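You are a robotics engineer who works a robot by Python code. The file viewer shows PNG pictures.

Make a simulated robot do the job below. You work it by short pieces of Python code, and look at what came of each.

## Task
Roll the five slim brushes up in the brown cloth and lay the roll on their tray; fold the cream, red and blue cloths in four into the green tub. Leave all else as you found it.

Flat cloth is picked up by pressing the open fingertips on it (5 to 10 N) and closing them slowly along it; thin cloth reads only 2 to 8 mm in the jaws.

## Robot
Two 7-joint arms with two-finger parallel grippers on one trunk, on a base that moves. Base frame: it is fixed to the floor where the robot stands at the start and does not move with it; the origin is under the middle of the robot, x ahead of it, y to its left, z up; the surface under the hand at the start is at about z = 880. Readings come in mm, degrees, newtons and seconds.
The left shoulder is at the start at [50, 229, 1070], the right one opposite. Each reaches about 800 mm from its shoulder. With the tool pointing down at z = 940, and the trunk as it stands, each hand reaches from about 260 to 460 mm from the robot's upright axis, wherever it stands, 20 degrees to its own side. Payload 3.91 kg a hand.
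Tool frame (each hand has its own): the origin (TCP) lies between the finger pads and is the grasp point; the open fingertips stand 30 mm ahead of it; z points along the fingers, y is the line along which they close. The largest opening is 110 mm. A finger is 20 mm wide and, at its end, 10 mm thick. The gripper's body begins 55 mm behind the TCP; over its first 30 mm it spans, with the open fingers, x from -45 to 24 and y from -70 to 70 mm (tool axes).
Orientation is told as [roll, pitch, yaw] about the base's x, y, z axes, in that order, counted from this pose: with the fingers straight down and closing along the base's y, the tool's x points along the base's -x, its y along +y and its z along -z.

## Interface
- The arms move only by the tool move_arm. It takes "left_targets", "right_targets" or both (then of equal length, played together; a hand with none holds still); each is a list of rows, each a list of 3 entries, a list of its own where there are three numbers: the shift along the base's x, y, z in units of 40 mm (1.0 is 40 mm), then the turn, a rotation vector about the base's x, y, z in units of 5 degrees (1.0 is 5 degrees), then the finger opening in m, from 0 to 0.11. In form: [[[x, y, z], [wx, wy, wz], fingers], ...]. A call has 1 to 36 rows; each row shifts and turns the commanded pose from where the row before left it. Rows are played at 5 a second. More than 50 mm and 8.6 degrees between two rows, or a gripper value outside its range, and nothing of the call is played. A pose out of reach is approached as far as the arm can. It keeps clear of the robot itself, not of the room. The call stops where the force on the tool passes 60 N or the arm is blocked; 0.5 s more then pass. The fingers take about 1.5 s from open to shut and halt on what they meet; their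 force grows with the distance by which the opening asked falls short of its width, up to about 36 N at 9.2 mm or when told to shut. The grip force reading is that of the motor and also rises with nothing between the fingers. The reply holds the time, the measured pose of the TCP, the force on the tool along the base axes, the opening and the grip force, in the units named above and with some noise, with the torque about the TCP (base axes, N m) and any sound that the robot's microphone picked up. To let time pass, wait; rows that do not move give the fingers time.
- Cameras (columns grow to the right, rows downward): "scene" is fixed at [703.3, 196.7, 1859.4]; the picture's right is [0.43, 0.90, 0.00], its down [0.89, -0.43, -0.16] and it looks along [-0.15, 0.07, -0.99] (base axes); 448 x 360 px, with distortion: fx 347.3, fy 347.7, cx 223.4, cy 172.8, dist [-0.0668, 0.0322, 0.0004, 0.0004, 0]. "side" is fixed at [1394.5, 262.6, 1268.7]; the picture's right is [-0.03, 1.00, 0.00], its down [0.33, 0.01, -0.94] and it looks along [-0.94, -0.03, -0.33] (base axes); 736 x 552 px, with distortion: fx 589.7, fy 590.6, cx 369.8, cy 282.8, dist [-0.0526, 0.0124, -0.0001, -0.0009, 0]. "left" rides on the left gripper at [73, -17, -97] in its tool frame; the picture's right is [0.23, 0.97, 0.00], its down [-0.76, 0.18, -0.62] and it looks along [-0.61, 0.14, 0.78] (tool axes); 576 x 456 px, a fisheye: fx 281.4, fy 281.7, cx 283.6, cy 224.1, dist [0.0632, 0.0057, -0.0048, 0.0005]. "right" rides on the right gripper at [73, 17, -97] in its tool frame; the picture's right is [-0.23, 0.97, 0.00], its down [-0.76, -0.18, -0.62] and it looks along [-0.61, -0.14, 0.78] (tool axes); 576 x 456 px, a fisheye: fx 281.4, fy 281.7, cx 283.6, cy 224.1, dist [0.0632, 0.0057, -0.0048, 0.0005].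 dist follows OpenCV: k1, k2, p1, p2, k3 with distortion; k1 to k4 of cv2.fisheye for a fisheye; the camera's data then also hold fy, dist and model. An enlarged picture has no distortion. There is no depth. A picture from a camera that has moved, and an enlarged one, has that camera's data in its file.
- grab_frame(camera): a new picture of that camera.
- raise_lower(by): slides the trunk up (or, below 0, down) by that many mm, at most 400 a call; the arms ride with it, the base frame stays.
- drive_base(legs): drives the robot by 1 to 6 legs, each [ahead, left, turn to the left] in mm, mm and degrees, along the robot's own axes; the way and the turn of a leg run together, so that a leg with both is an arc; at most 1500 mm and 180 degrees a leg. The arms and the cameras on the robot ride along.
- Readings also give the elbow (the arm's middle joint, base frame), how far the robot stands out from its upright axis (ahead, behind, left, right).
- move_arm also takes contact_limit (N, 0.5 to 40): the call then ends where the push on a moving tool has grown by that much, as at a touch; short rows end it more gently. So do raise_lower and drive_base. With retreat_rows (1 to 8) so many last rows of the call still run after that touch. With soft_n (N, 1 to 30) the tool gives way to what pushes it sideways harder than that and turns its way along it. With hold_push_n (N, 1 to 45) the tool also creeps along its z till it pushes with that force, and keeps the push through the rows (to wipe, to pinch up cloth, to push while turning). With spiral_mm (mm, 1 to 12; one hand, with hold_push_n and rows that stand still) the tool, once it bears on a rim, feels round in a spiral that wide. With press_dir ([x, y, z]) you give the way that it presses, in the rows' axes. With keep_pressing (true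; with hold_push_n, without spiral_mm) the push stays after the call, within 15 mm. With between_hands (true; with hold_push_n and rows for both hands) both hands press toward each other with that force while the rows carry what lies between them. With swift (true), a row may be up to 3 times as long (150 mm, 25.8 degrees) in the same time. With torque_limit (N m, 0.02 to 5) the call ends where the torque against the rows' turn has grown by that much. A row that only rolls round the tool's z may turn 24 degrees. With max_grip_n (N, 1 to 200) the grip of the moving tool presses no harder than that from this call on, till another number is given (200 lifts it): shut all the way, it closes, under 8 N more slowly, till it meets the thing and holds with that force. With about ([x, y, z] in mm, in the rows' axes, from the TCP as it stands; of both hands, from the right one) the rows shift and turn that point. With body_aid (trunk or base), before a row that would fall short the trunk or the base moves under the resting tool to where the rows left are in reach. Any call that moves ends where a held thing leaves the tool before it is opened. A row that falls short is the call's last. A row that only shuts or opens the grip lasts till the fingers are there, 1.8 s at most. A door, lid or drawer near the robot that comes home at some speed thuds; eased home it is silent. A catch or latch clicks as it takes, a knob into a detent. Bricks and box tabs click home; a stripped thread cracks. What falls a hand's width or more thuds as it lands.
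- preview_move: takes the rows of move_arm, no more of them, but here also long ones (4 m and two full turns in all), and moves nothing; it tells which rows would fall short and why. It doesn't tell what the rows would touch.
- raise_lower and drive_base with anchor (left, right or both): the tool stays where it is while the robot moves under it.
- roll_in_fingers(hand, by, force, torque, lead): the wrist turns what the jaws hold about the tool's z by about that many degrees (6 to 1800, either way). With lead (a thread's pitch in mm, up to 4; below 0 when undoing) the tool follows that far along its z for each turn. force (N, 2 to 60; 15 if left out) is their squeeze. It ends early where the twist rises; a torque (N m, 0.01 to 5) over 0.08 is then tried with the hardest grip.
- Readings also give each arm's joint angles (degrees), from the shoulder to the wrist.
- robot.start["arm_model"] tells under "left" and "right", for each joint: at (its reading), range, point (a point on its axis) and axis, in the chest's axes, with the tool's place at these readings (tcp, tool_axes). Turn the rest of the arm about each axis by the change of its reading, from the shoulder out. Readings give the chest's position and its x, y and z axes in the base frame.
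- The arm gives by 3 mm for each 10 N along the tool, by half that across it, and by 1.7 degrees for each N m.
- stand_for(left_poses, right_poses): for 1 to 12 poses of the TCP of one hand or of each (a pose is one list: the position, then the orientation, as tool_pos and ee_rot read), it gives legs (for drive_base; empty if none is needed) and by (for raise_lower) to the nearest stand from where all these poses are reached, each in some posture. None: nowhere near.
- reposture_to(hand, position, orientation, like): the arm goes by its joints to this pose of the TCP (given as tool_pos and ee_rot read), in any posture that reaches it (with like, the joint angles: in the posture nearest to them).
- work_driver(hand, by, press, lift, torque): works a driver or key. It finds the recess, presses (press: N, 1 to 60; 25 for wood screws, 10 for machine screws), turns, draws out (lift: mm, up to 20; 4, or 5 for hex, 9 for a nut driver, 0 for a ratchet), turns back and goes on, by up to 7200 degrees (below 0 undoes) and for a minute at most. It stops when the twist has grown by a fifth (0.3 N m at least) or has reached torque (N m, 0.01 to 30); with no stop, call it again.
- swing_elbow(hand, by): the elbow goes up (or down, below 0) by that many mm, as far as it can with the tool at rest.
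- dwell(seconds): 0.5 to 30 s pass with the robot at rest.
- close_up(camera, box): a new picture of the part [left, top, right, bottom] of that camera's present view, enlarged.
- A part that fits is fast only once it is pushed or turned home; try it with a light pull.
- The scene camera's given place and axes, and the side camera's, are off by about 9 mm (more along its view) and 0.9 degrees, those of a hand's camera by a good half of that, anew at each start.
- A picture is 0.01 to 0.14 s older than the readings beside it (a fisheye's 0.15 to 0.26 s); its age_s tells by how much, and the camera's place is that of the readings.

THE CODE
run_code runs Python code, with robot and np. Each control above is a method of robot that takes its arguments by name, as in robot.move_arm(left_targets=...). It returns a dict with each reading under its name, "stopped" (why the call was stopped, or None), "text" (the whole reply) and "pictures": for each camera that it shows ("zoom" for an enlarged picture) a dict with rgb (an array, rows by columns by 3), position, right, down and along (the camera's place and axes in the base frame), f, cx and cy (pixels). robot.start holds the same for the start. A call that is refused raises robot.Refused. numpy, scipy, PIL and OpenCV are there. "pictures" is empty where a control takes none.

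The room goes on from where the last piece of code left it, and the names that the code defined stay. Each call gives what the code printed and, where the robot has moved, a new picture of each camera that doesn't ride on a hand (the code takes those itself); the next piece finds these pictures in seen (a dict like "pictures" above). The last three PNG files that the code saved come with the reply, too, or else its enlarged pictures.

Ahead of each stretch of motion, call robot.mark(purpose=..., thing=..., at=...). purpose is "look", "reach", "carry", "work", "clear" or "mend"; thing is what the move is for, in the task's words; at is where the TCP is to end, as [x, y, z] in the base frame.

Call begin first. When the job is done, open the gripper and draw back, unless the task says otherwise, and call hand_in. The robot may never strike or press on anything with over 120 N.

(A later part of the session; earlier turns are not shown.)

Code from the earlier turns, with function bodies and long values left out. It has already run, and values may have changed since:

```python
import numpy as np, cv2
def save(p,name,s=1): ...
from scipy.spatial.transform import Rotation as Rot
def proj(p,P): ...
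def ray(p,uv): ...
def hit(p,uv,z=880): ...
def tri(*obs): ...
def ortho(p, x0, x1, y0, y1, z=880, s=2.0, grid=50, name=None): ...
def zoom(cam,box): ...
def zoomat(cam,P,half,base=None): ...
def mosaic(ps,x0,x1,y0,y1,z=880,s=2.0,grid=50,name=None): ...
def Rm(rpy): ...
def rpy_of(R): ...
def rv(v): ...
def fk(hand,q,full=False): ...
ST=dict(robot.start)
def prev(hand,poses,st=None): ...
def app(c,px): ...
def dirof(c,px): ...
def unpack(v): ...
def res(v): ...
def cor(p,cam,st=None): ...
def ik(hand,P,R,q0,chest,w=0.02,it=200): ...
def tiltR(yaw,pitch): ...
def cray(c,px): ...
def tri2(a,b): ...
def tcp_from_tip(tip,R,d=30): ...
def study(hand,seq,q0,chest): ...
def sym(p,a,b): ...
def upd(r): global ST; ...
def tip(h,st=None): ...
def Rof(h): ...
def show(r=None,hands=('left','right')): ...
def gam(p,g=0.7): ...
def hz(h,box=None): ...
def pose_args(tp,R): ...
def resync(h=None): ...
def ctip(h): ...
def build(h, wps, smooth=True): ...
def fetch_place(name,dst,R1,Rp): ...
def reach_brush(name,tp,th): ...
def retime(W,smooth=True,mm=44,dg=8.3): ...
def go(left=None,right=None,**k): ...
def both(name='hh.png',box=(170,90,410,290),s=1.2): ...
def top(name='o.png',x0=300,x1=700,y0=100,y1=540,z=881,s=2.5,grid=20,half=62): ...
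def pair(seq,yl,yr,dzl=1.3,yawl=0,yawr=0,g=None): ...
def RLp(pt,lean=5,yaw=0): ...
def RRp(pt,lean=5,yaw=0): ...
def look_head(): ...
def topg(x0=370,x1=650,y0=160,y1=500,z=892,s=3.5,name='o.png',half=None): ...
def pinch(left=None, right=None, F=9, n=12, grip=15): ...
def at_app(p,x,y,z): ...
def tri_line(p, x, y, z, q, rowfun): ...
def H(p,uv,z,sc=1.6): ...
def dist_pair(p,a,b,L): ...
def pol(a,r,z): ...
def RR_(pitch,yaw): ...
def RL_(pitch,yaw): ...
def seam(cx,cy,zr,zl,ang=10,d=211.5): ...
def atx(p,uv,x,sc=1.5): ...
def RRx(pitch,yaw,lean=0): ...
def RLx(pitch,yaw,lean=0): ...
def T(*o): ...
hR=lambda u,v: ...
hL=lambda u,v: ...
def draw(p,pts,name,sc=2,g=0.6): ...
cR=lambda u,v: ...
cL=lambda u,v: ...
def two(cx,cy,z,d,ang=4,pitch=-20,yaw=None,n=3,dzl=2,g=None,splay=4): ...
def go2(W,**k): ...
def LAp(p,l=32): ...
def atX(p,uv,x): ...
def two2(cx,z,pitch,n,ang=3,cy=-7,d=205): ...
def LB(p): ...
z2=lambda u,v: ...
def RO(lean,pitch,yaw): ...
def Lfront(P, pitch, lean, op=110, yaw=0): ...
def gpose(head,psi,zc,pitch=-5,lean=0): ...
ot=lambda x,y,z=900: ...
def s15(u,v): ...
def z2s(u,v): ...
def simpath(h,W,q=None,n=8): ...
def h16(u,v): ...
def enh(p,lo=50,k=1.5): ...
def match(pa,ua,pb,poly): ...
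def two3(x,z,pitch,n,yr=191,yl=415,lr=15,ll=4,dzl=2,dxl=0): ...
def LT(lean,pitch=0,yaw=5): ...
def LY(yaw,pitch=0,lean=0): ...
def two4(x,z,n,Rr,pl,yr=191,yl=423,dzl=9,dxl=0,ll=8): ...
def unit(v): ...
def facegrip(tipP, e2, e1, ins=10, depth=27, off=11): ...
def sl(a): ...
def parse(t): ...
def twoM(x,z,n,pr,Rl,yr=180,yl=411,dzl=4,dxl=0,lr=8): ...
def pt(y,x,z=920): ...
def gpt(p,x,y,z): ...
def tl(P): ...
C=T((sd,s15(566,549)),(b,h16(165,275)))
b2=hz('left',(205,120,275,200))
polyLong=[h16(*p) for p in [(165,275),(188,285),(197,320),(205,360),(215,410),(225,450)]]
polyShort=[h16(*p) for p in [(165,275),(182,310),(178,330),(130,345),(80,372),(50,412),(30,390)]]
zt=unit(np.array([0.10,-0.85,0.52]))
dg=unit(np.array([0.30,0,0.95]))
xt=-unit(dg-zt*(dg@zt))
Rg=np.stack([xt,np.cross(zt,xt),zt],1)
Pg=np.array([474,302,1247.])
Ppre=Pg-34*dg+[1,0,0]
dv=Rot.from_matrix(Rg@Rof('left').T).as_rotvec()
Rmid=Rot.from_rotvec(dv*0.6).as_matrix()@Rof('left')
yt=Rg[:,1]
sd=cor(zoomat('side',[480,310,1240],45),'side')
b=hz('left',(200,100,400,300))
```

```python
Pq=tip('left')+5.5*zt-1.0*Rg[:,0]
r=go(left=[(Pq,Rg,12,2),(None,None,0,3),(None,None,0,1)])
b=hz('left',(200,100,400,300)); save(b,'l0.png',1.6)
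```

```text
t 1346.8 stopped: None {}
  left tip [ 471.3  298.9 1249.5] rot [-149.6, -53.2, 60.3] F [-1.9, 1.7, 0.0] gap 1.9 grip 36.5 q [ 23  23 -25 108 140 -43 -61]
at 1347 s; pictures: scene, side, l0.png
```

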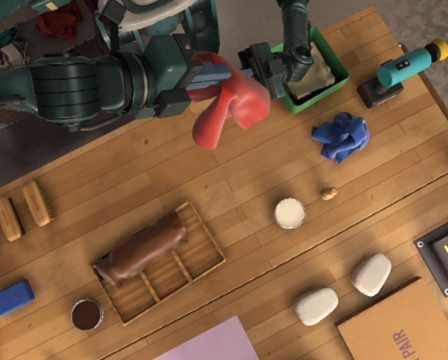

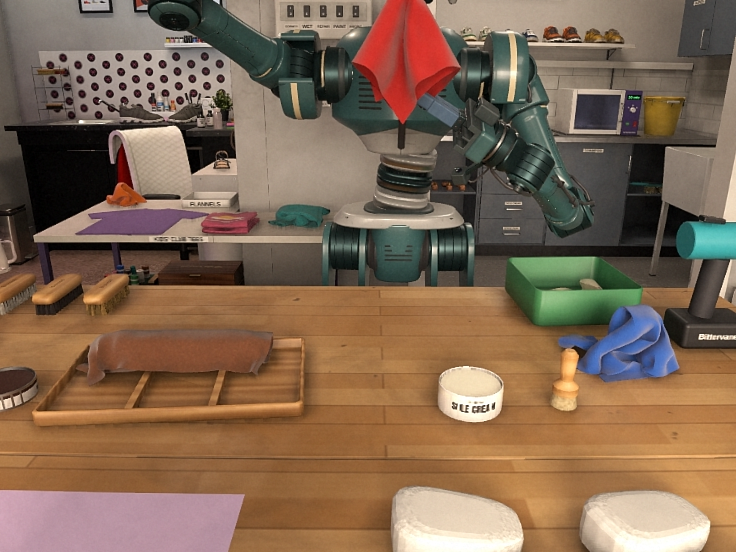

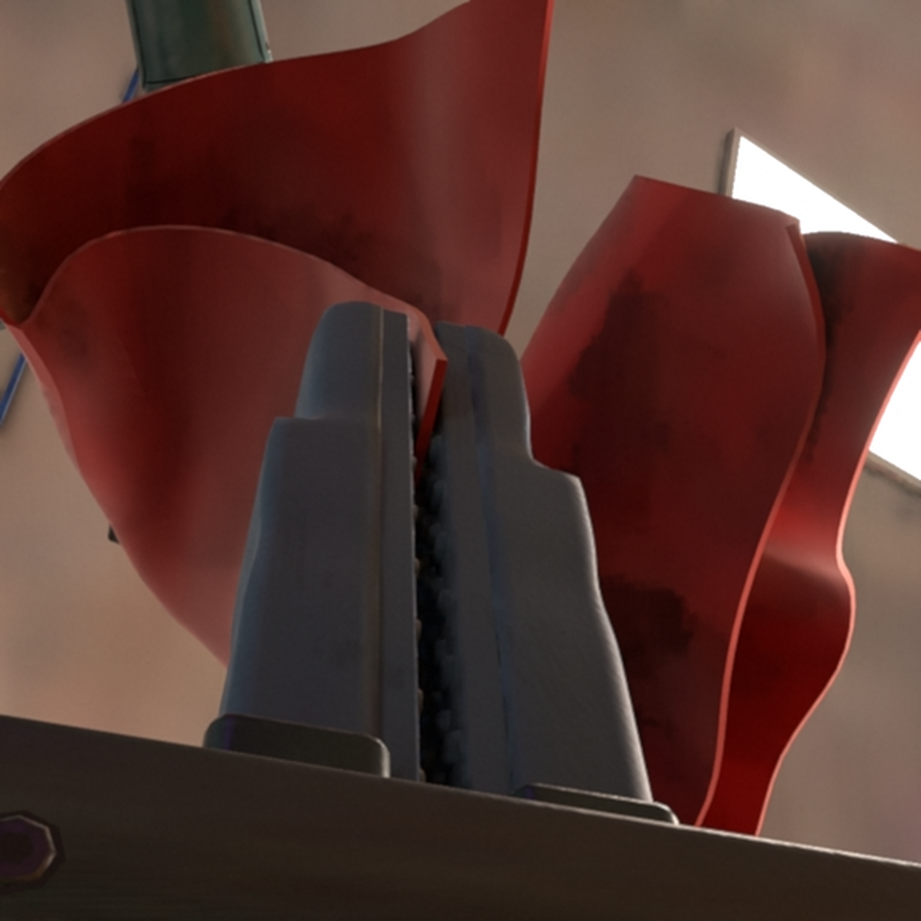

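```python
Rr=Rof('right')
WL=[([478,350,1275],RLx(6,0,90)),([490,385,1305],RLx(10,0,52)),([500,392,1325],RLx(12,0,22))]
WR=[([510,262,1345],Rr),([530,262,1280],Rr),([545,280,1228],Rr)]
for (a_,_),(b_,_) in zip(WL,WR): print(np.linalg.norm(np.array(a_)-b_))
simpath('left',WL); simpath('right',WR)
robot.mark(purpose='mend',thing='red cloth',at=[506,403,1352])
r=go(left=[(P,R,0,5) for P,R in WL],right=[(P,R,0,5) for P,R in WR])
Rf=rv([0,0,158])@RLx(12,0,34)
zr=Rr[:,2]; Pr=tip('right')
r=go(right=[(None,None,16,2),(Pr-50*zr+[0,0,-10],Rr,20,4),([530,200,1190],rv(-45*zr)@Rr,22,5),([520,200,1130],RRx(0,0,75),22,6)])
robot.dwell(seconds=1.0)
sd=cor(zoomat('side',[500,380,1150],190),'side'); save(sd,'z1.png',1.5)
pS=cor(zoomat('scene',[500,380,1200],65),'scene'); save(pS,'o.png',2)
a=hz('right'); save(a,'r0.png',1.6)
```

```text
116.91022196540386
131.73458164050928
154.84831287424478
[ 478  350 1275] [ 39.  24.  -9. 107. 111. -75. -33.] 0.0 0.0 elbow [ 279.  641. 1061.]
[ 490  385 1305] [ 82.  40. -45.  90. 121. -91. -26.] 0.0 0.0 elbow [ 332.  706. 1249.]
[ 500  392 1325] [ 114.   29.  -81.   70.  129. -106.  -33.] 0.0 0.0 elbow [ 341.  651. 1388.]
[ 510  262 1345] [ 89.  31. -49.  87. 115. -83.  63.] 0.0 0.0 elbow [ 359.  -90. 1279.]
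[ 530  262 1280] [ 80.  32. -49.  89. 111. -80.  58.] 0.0 0.0 elbow [ 355.  -94. 1239.]
[ 545  280 1228] [ 75.  30. -50.  88. 107. -76.  54.] 0.0 0.0 elbow [ 356.  -83. 1210.]
t 1350.2 stopped: None {}
  left tip [ 499.9  391.8 1323.6] rot [-12.9, -21.0, -85.0] F [-0.4, -0.6, -3.1] gap 1.9 grip 36.0 q [ 106   27  -67   70  120 -113  -28]
  right tip [ 544.8  281.4 1227.8] rot [54.7, -0.1, -0.1] F [-0.7, 2.7, 3.3] gap 2.4 grip 36.2 q [101  38 -91  88 138 -56  40]
t 1357.0 stopped: None {}
  right tip [ 519.9  200.9 1130.3] rot [1.0, -75.3, 89.1] F [0.2, 0.2, 0.2] gap 22.4 grip 0.0 q [ 62  53 -66  93 144 -55 -77]
at 1359 s; pictures: scene, side, z1.png, o.png, r0.png
```

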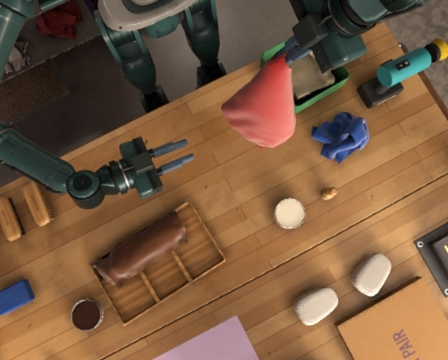

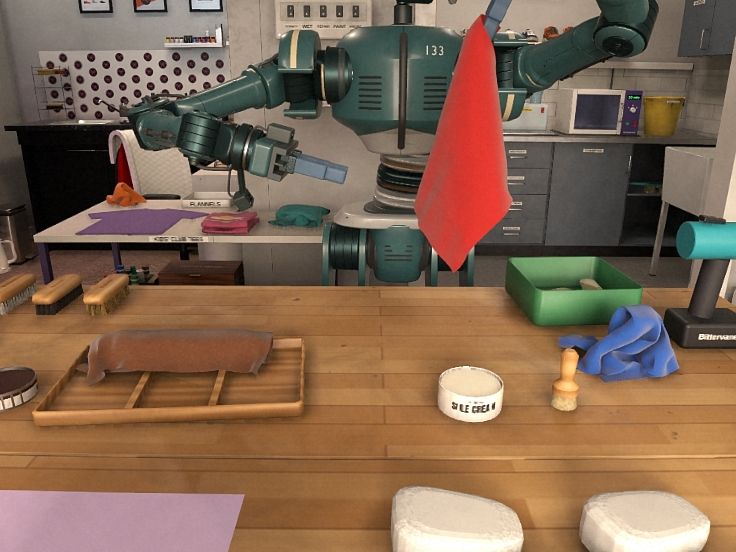

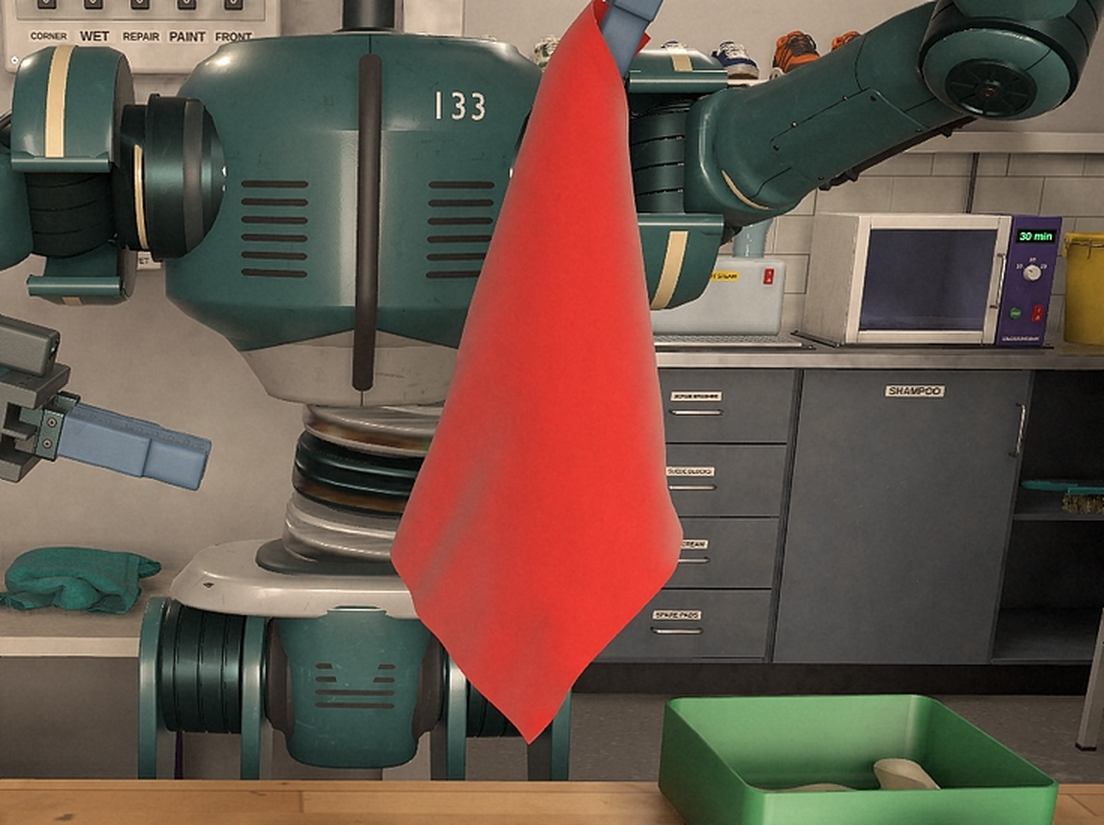

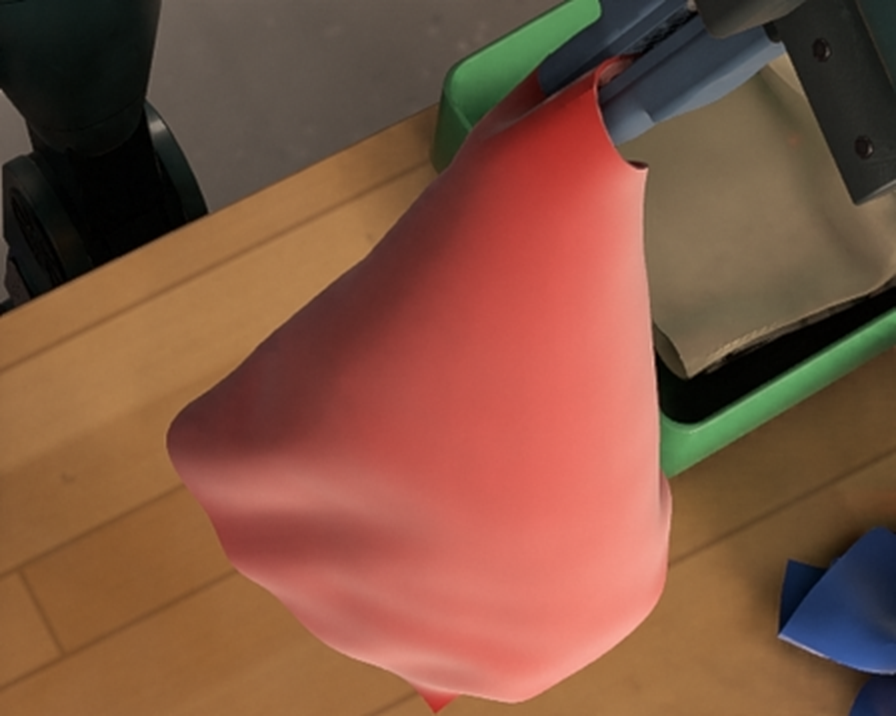

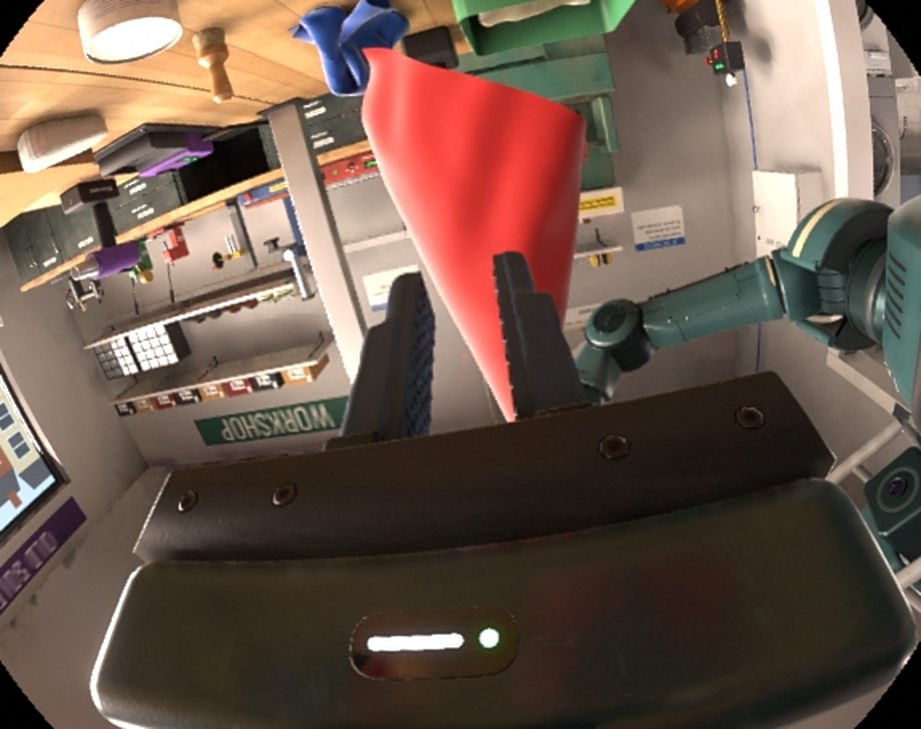

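```python
b=hz('left',(170,0,450,280)); save(b,'l0.png',1.6)
print(tip('left'),np.round(Rof('left'),2))
```

```text
[ 499.2  392.8 1324.8] [[-0.1  1.  -0.2]
 [ 0.9  0.  -0.4]
 [-0.4 -0.2 -0.9]]
at 1359 s; pictures: l0.png
```

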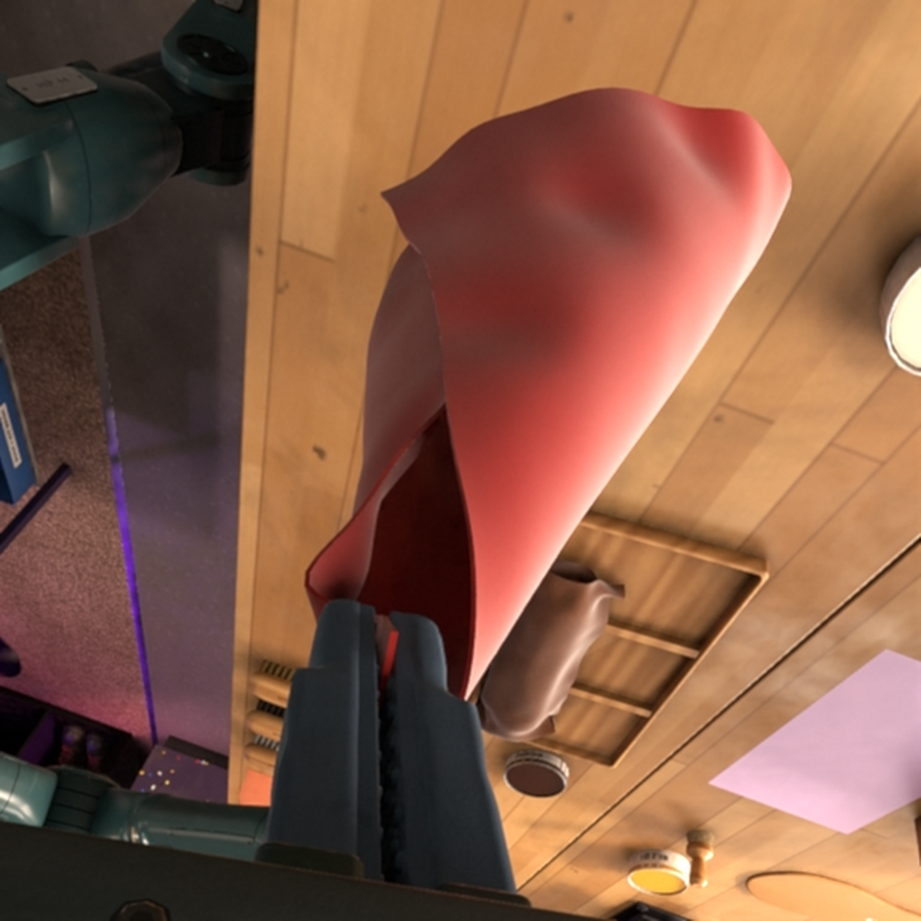

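```python
WL=[([512,385,1327],rv([0,0,50])@RLx(12,0,20)),([528,370,1329],rv([0,0,105])@RLx(12,0,24)),([544,349,1330],rv([0,0,158])@RLx(12,0,34))]
WR=[([525,205,1122],RRx(0,0,80)),([540,225,1110],RRx(0,2,87)),([562,268,1101],RRx(0,3,92))]
simpath('left',WL); simpath('right',WR)
robot.mark(purpose='mend',thing='red cloth',at=[563,238,1100])
r=go(left=[(P,R,0,7) for P,R in WL],right=[(P,R,22,7) for P,R in WR])
robot.dwell(seconds=1.5)
sd=cor(zoomat('side',[555,350,1170],150),'side'); save(sd,'z1.png',1.5)
pS=cor(zoomat('scene',[555,360,1170],55),'scene'); save(pS,'o.png',2)
a=hz('right',(170,60,410,300)); save(a,'r0.png',1.6)
```

```text
[ 512  385 1327] [116.  35. -80.  85. 116. -93.  21.] 0.0 0.0 elbow [ 322.  680. 1391.]
[ 528  370 1329] [126.  29. -89.  93. 101. -91.  84.] 0.0 0.0 elbow [ 314.  649. 1436.]
[ 544  349 1330] [ 135.    2. -109.   71.  103. -105.  129.] 0.0 0.0 elbow [ 311.  508. 1485.]
[ 525  205 1122] [ 34.  29. -18.  91. 111. -78. -63.] 0.0 0.0 elbow [ 254.  -86. 1053.]
[ 540  225 1110] [ 34.  22. -17.  82. 112. -81. -70.] 0.0 0.0 elbow [ 264.  -50. 1040.]
[ 562  268 1101] [ 37.  14. -18.  71. 112. -80. -76.] 0.0 0.0 elbow [ 283.   -7. 1040.]
t 1364.5 stopped: None {}
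  left tip [ 543.6  349.4 1330.3] rot [-14.4, -32.9, 75.9] F [0.3, 1.3, -0.1] gap 1.9 grip 35.6 q [ 135    2 -109   72  104 -104  129]
  right tip [ 561.7  268.4 1100.4] rot [178.3, -88.2, -85.4] F [0.1, -0.2, 0.4] gap 22.4 grip 0.2 q [ 48  29 -48  72 141 -65 -88]
at 1366 s; pictures: scene, side, z1.png, o.png, r0.png
```

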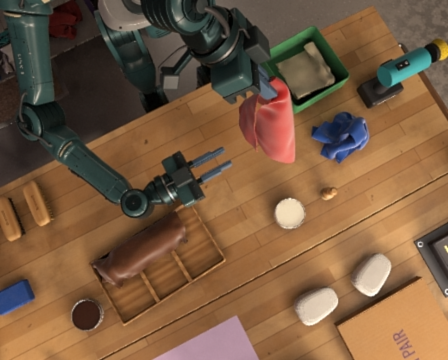

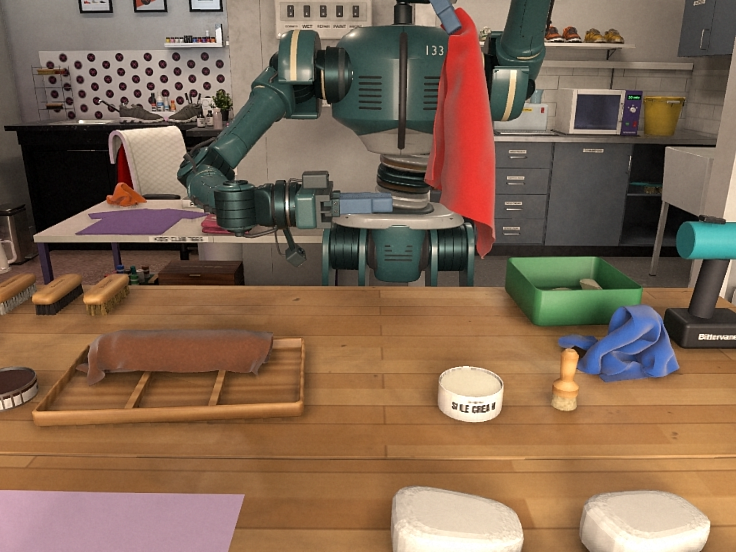

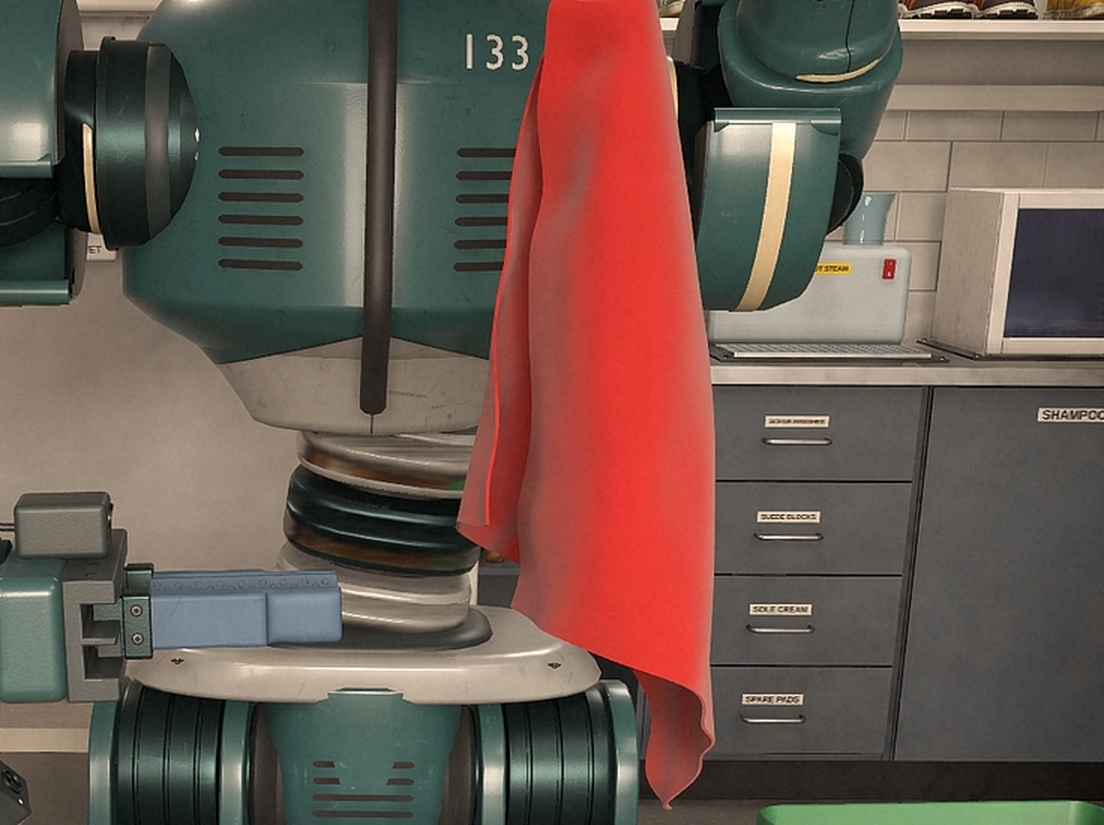

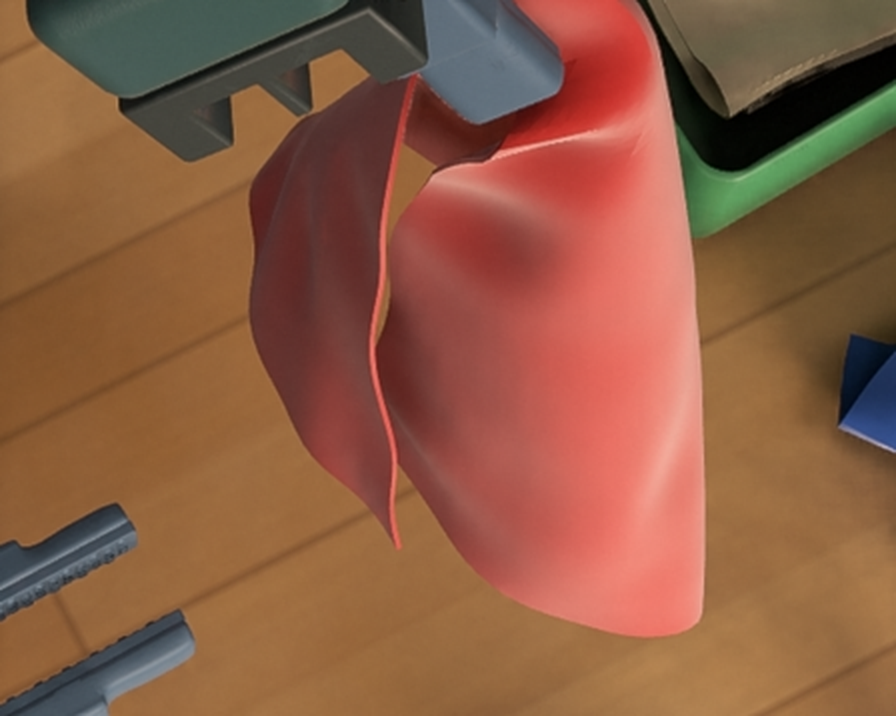

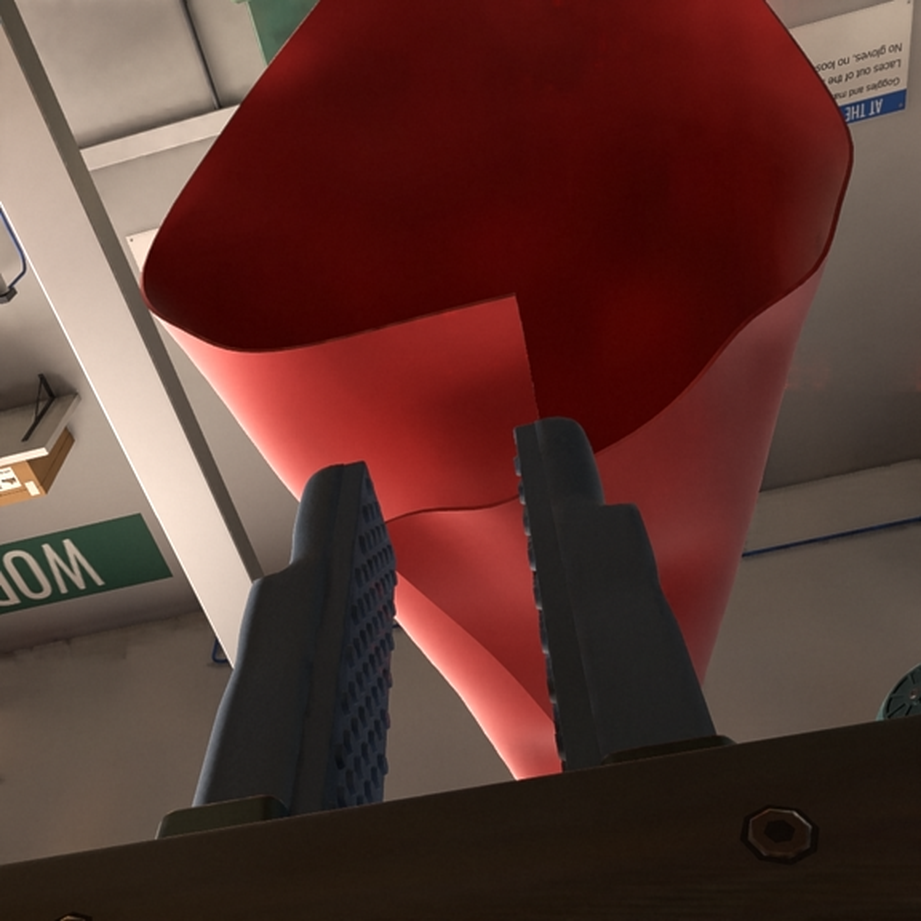

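```python
b=hz('left',(150,0,430,280)); save(b,'l0.png',1.6)
polyS=[z2s(*p) for p in [(385,330),(385,400),(400,465),(435,520),(470,565),(510,595),(560,617),(640,636),(690,630),(704,600)]]
for uv in [(515,295),(460,305),(400,320),(300,347),(230,350),(180,330),(145,285)]:
    print(uv,match(a,h16(*uv),pS,polyS))
polySd=[s15(*p) for p in [(520,560),(512,605),(550,632),(600,655),(650,675),(690,690)]]
for uv in [(515,295),(400,320),(300,347),(230,350),(145,285)]:
    print('sd',uv,match(a,h16(*uv),sd,polySd))
polyO=[s15(*p) for p in [(488,526),(457,525),(480,545),(520,563)]]
for uv in [(390,520),(500,503),(600,452),(700,380),(760,310),(825,262)]:
    print('outer',uv,match(a,h16(*uv),sd,polyO))
print(T((sd,s15(488,526)),(pS,z2s(399,548))))
```

```text
(515, 295) (array([ 540.8,  346.2, 1101.2]), 0.2, array([308., 308.]))
(460, 305) (array([ 553.2,  342.6, 1098.8]), 0.2, array([314., 346.]))
(400, 320) (array([ 566.9,  341.1, 1098. ]), 0.0, array([328., 385.]))
(300, 347) (array([ 590.6,  344.3, 1099.2]), 0.1, array([368., 442.]))
(230, 350) (array([ 607.7,  352. , 1098.5]), 0.1, array([411., 477.]))
(180, 330) (array([ 620.7,  365.2, 1095.3]), 0.1, array([462., 497.]))
(145, 285) (array([ 633.3,  395.7, 1091.3]), 0.0, array([557., 494.]))
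sd (515, 295) (array([ 541.6,  337.9, 1098.2]), 0.2, array([547., 642.]))
sd (400, 320) (array([ 566.9,  341.1, 1098.3]), 0.3, array([561., 656.]))
sd (300, 347) (array([ 590.6,  345.1, 1099.3]), 0.2, array([578., 668.]))
sd (230, 350) (array([ 607.6,  352. , 1098.4]), 0.2, array([602., 681.]))
sd (145, 285) (array([ 630.2,  385.7, 1088.6]), 0.0, array([706., 725.]))
outer (390, 520) (array([ 580. ,  322.3, 1135.3]), 0.0, array([516., 561.]))
outer (500, 503) (array([ 554.7,  313.4, 1131.7]), 0.5, array([487., 560.]))
outer (600, 452) (array([ 531.5,  315.9, 1127.4]), 0.0, array([490., 560.]))
outer (700, 380) (array([ 506.3,  327.5, 1122.8]), 0.1, array([516., 561.]))
outer (760, 310) (array([ 492.5,  329.7, 1111.4]), 0.1, array([518., 584.]))
outer (825, 262) (array([ 477.1,  334.5, 1106.9]), 0.0, array([527., 588.]))
(array([ 588.4,  323.2, 1136.7]), [0.1, 0.1])
at 1366 s; pictures: l0.png
```

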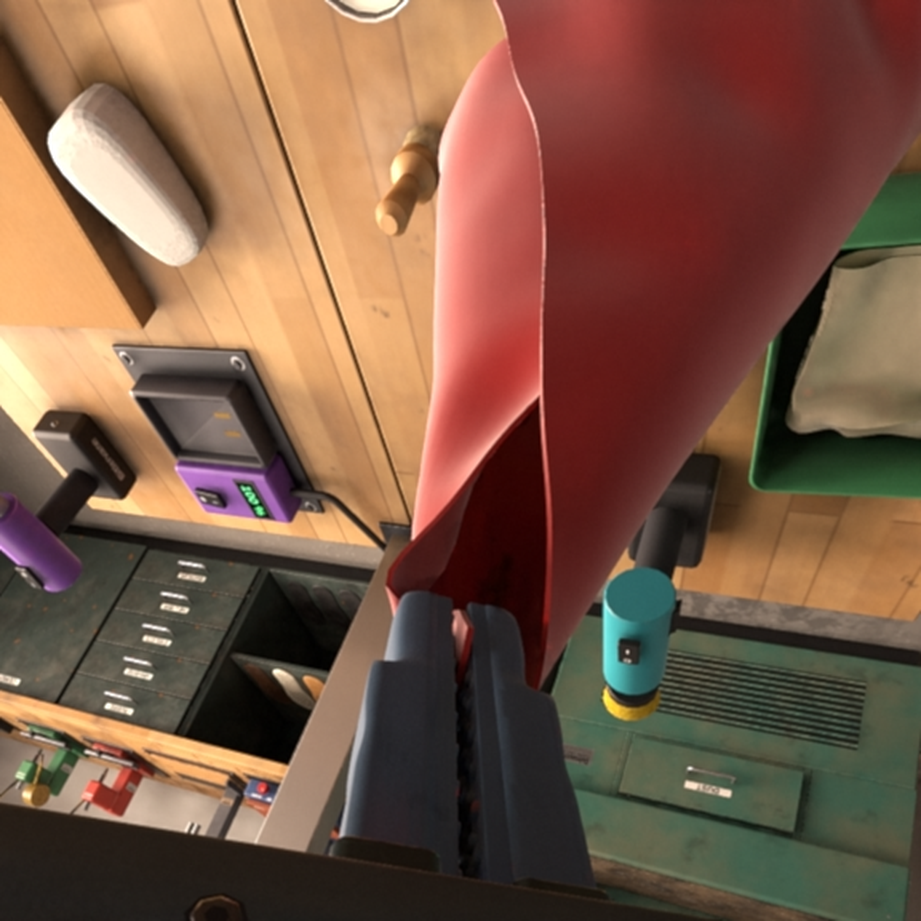

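```python
Rq=RRx(0,-52,108); zq=Rq[:,2]; print(np.round(Rq,2))
Pg=np.array([567,342,1116.]); Ppre=Pg-42*zq
WR=[([535,280,1098],RRx(0,-22,100)),(Ppre,Rq),(Pg,Rq)]
simpath('right',WR)
robot.mark(purpose='mend',thing='red cloth',at=list(Pg-30*zq))
r=go(right=[(WR[0][0],WR[0][1],34,5),(Ppre,Rq,40,6)])
print(ST['right_elbow'])
sd=cor(zoomat('side',[555,335,1110],60),'side'); save(sd,'z1.png',1.5)
pS=cor(zoomat('scene',[545,330,1120],35),'scene'); save(pS,'o.png',2)
a=hz('right',(170,60,410,300)); save(a,'r0.png',1.6)
```

```text
[[ 0.2 -0.6  0.8]
 [ 0.2  0.8  0.6]
 [-0.9  0.   0.3]]
[ 535  280 1098] [ 13.  10. -13. 100. 101. -52. -73.] 0.0 0.0 elbow [174.   7. 977.]
[ 536.  317. 1103.] [  2.   4. -28. 108.  96.  -9. -89.] 0.0 0.0 elbow [115.  48. 962.]
[ 567.  342. 1116.] [ 12.   5. -34. 102.  77.  -1. -65.] 0.0 0.0 elbow [167.  42. 971.]
t 1368.9 stopped: None {}
  right tip [ 535.8  317.4 1102.9] rot [179.9, -72.0, -141.9] F [0.4, -0.4, 0.1] gap 40.5 grip 0.0 q [   5    9  -33  108  124   -2 -112]
[131.0, 20.9, 965.0]
at 1369 s; pictures: scene, side, z1.png, o.png, r0.png
```

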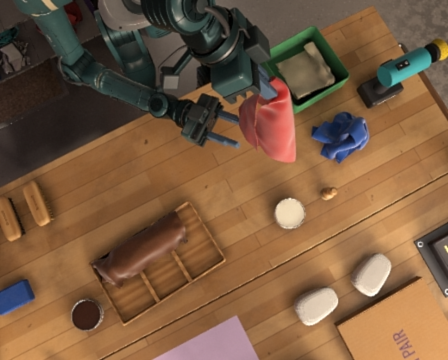

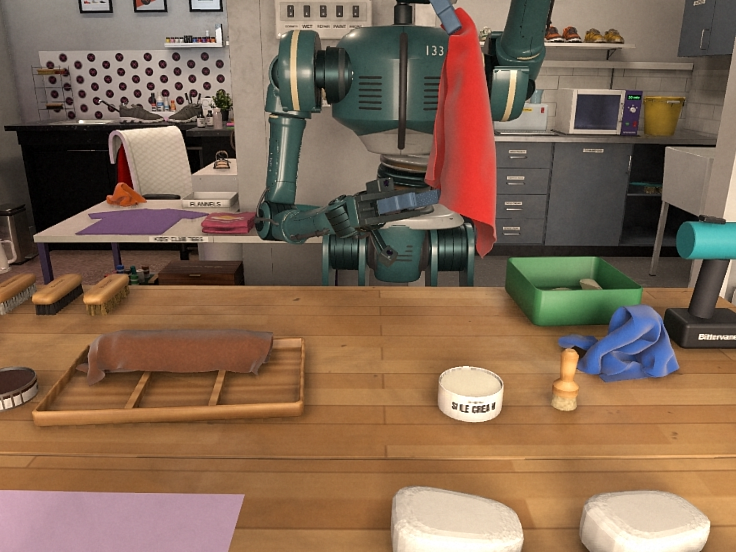

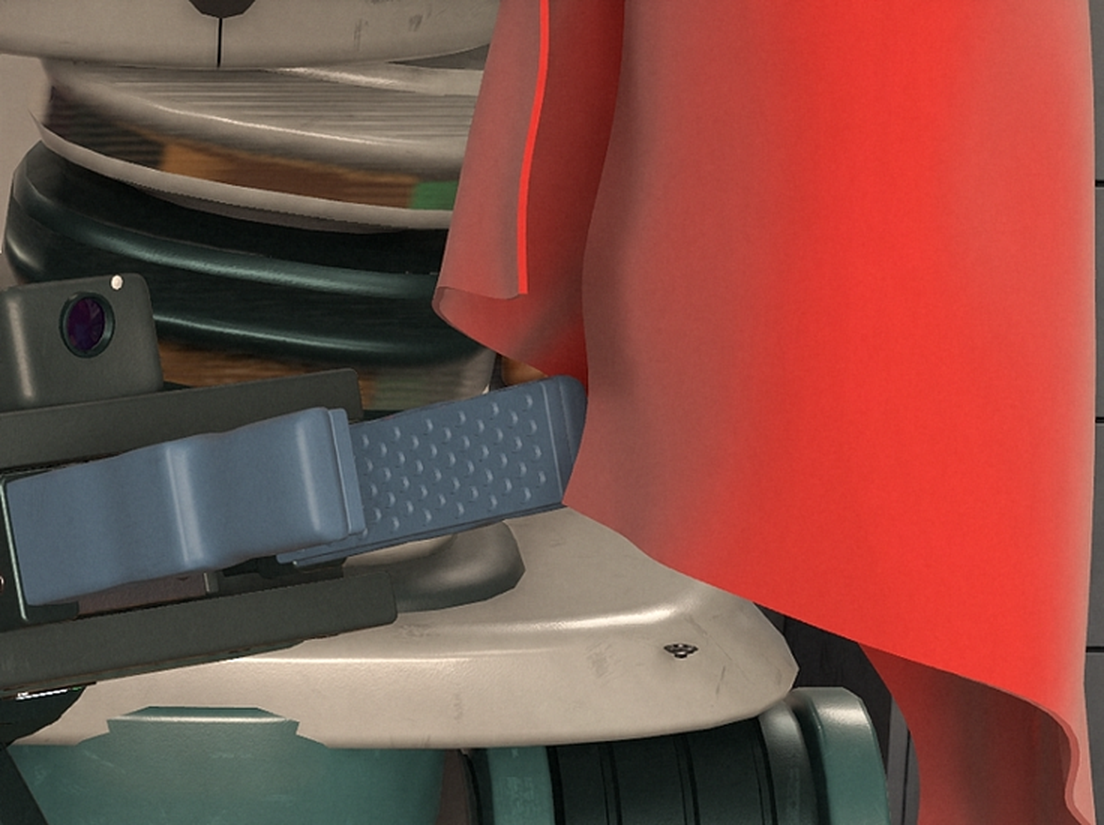

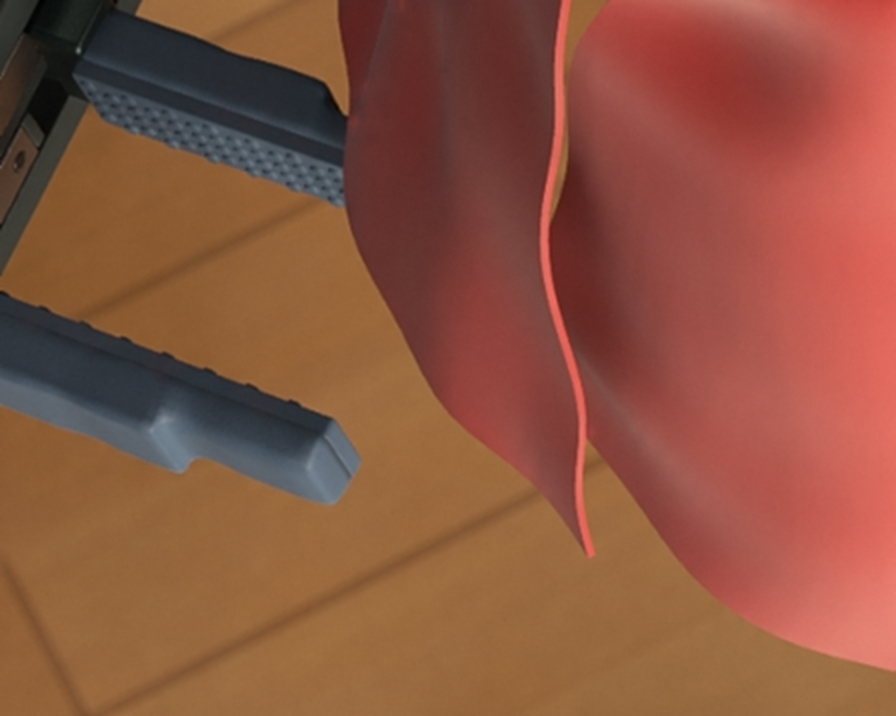

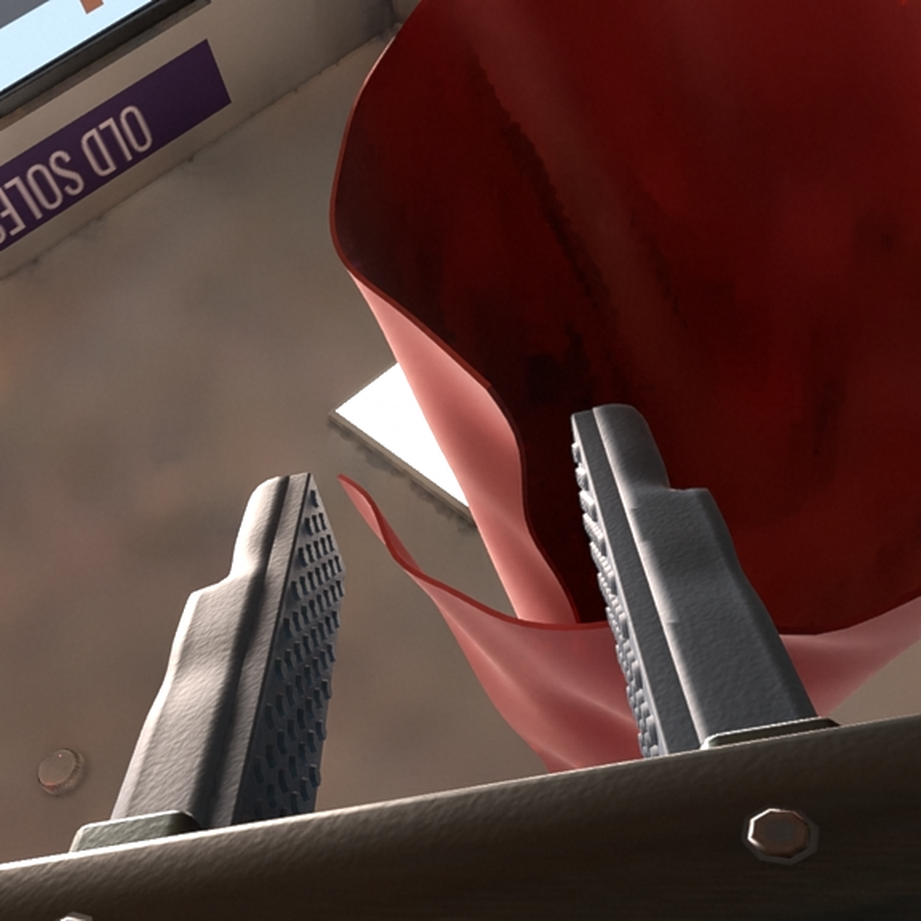

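```python
C=T((a,h16(490,388)),(sd,s15(563,502))); print(C)
Pt=tip('right'); Rt=Rof('right'); print(np.round(Rt.T@(C[0]-Pt),1))
Cc=C[0]; Pg=Cc+26*np.array([0.99,0.13,0])+[0,0,17]; print(Pg)
r=go(right=[(Pg,Rq,38,5)])
sd=cor(zoomat('side',[555,335,1110],60),'side'); save(sd,'z1.png',1.5)
a=hz('right',(170,60,410,300)); save(a,'r0.png',1.6)
```

```text
(array([ 543.2,  335.2, 1097. ]), [0.9, 0.9])
[10.8  9.5 14.2]
[ 568.9  338.6 1114. ]
t 1370.3 stopped: None {}
  right tip [ 569.1  339.2 1114.2] rot [179.6, -71.9, -141.4] F [0.5, -0.7, 0.1] gap 37.4 grip 0.1 q [  13    6  -35  101  123   -1 -110]
at 1370 s; pictures: scene, side, z1.png, r0.png
```

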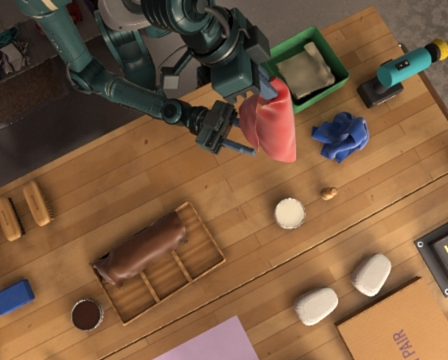

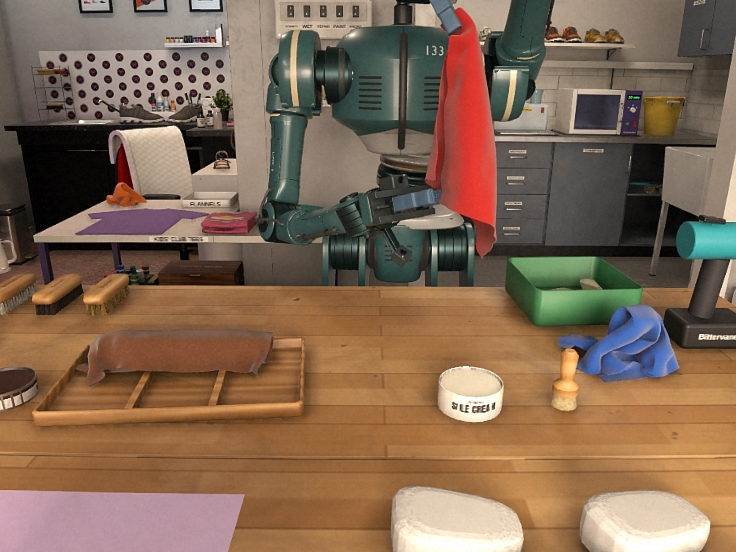

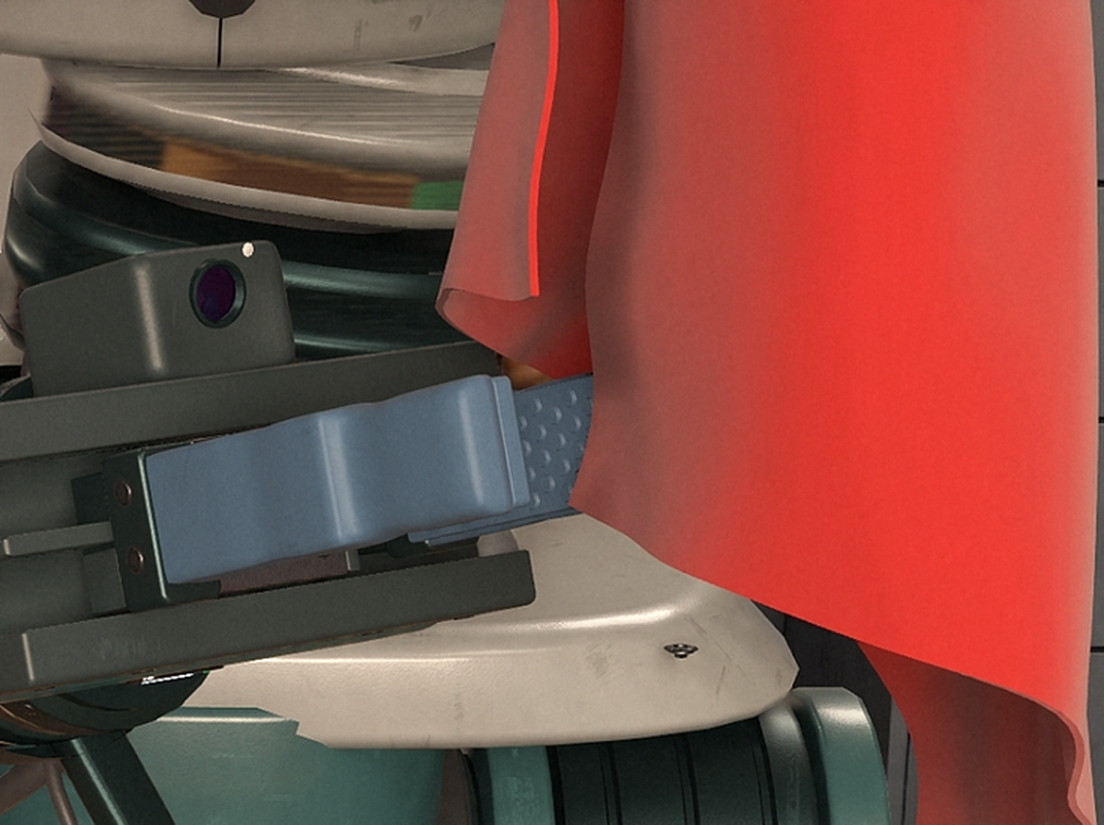

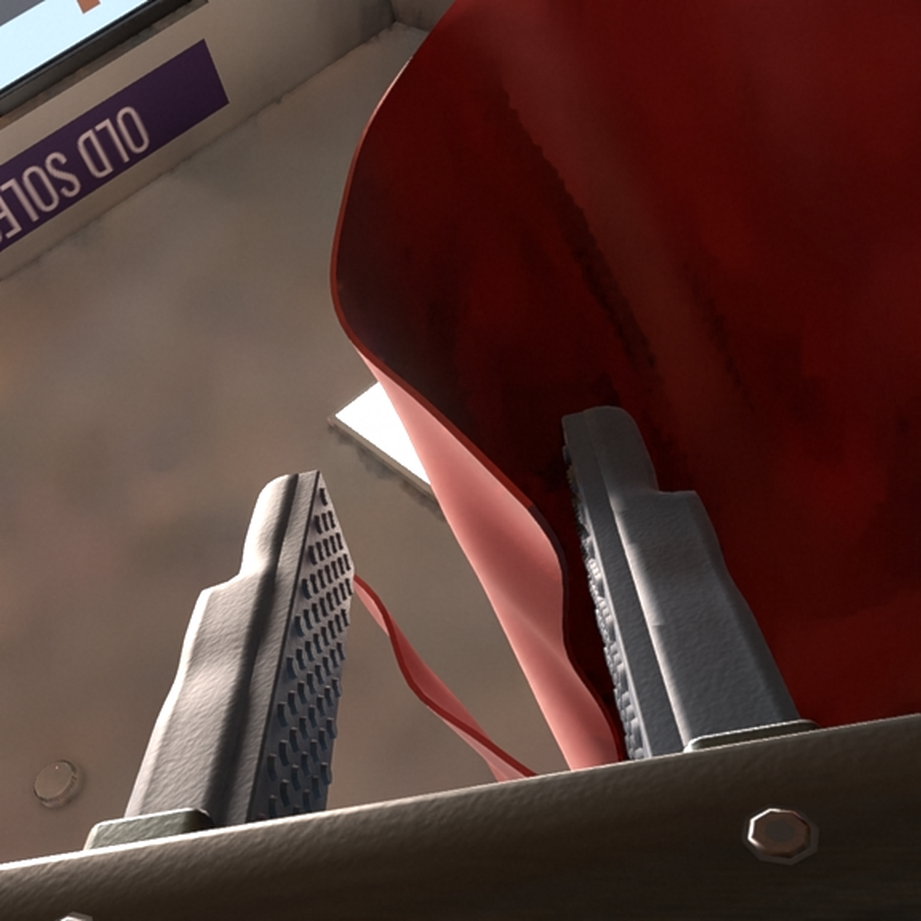

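```python
r=go(right=[(Pg+3*zq+3*Rq[:,1],Rq,0,5),(None,None,0,1)])
sd=cor(zoomat('side',[555,335,1110],60),'side'); save(sd,'z1.png',1.5)
a=hz('right',(170,60,410,300)); save(a,'r0.png',1.6)
print(np.linalg.norm(tip('left')-tip('right')))
Ra=Rof('left'); Rb=RO(-62,0,60)
dv=Rot.from_matrix(Rb@Ra.T).as_rotvec()
def sl(a): return Rot.from_rotvec(dv*a).as_matrix()@Ra
WL=[([544,352,1330],sl(.05)),([540,372,1333],sl(.25)),([525,397,1302],sl(.55)),([508,410,1236],sl(.82)),([500,412,1182],Rb)]
WR=[([572,322,1112],RRx(0,-12,95)),([558,300,1132],RRx(0,0,72)),([530,230,1172],RRx(-6,0,42)),([510,191,1177],RRx(-10,0,26)),([502,186,1171],RRx(-12,0,20))]
for (a_,_),(b_,_) in zip(WL,WR): print(np.linalg.norm(np.array(a_)-b_))
simpath('right',WR)
```

```text
t 1381.3 stopped: None {}
  right tip [ 569.3  342.9 1115. ] rot [179.6, -71.9, -141.4] F [0.4, -0.6, 0.0] gap 2.0 grip 19.5 q [  13    6  -35  101  123    0 -110]
216.61325117810208
221.82876278787654
214.26385602802915
211.69317419321766
226.81710693860813
226.27637967759694
[ 572  322 1112] [ 30.  11. -21.  85. 104. -57. -71.] 0.0 0.0 elbow [ 254.   10. 1013.]
[ 558  300 1132] [ 47.  21. -32.  85. 101. -72. -54.] 0.0 0.0 elbow [ 314.  -41. 1084.]
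[ 530  230 1172] [ 74.  39. -56.  98. 101. -77. -37.] 0.0 0.0 elbow [ 331. -123. 1213.]
[ 510  191 1177] [ 92.  45. -74. 105. 101. -79. -31.] 0.0 0.0 elbow [ 319. -147. 1285.]
[ 502  186 1171] [ 98.  45. -80. 108.  98. -79. -27.] 0.0 0.0 elbow [ 317. -146. 1305.]
at 1381 s; pictures: scene, side, z1.png, r0.png
```

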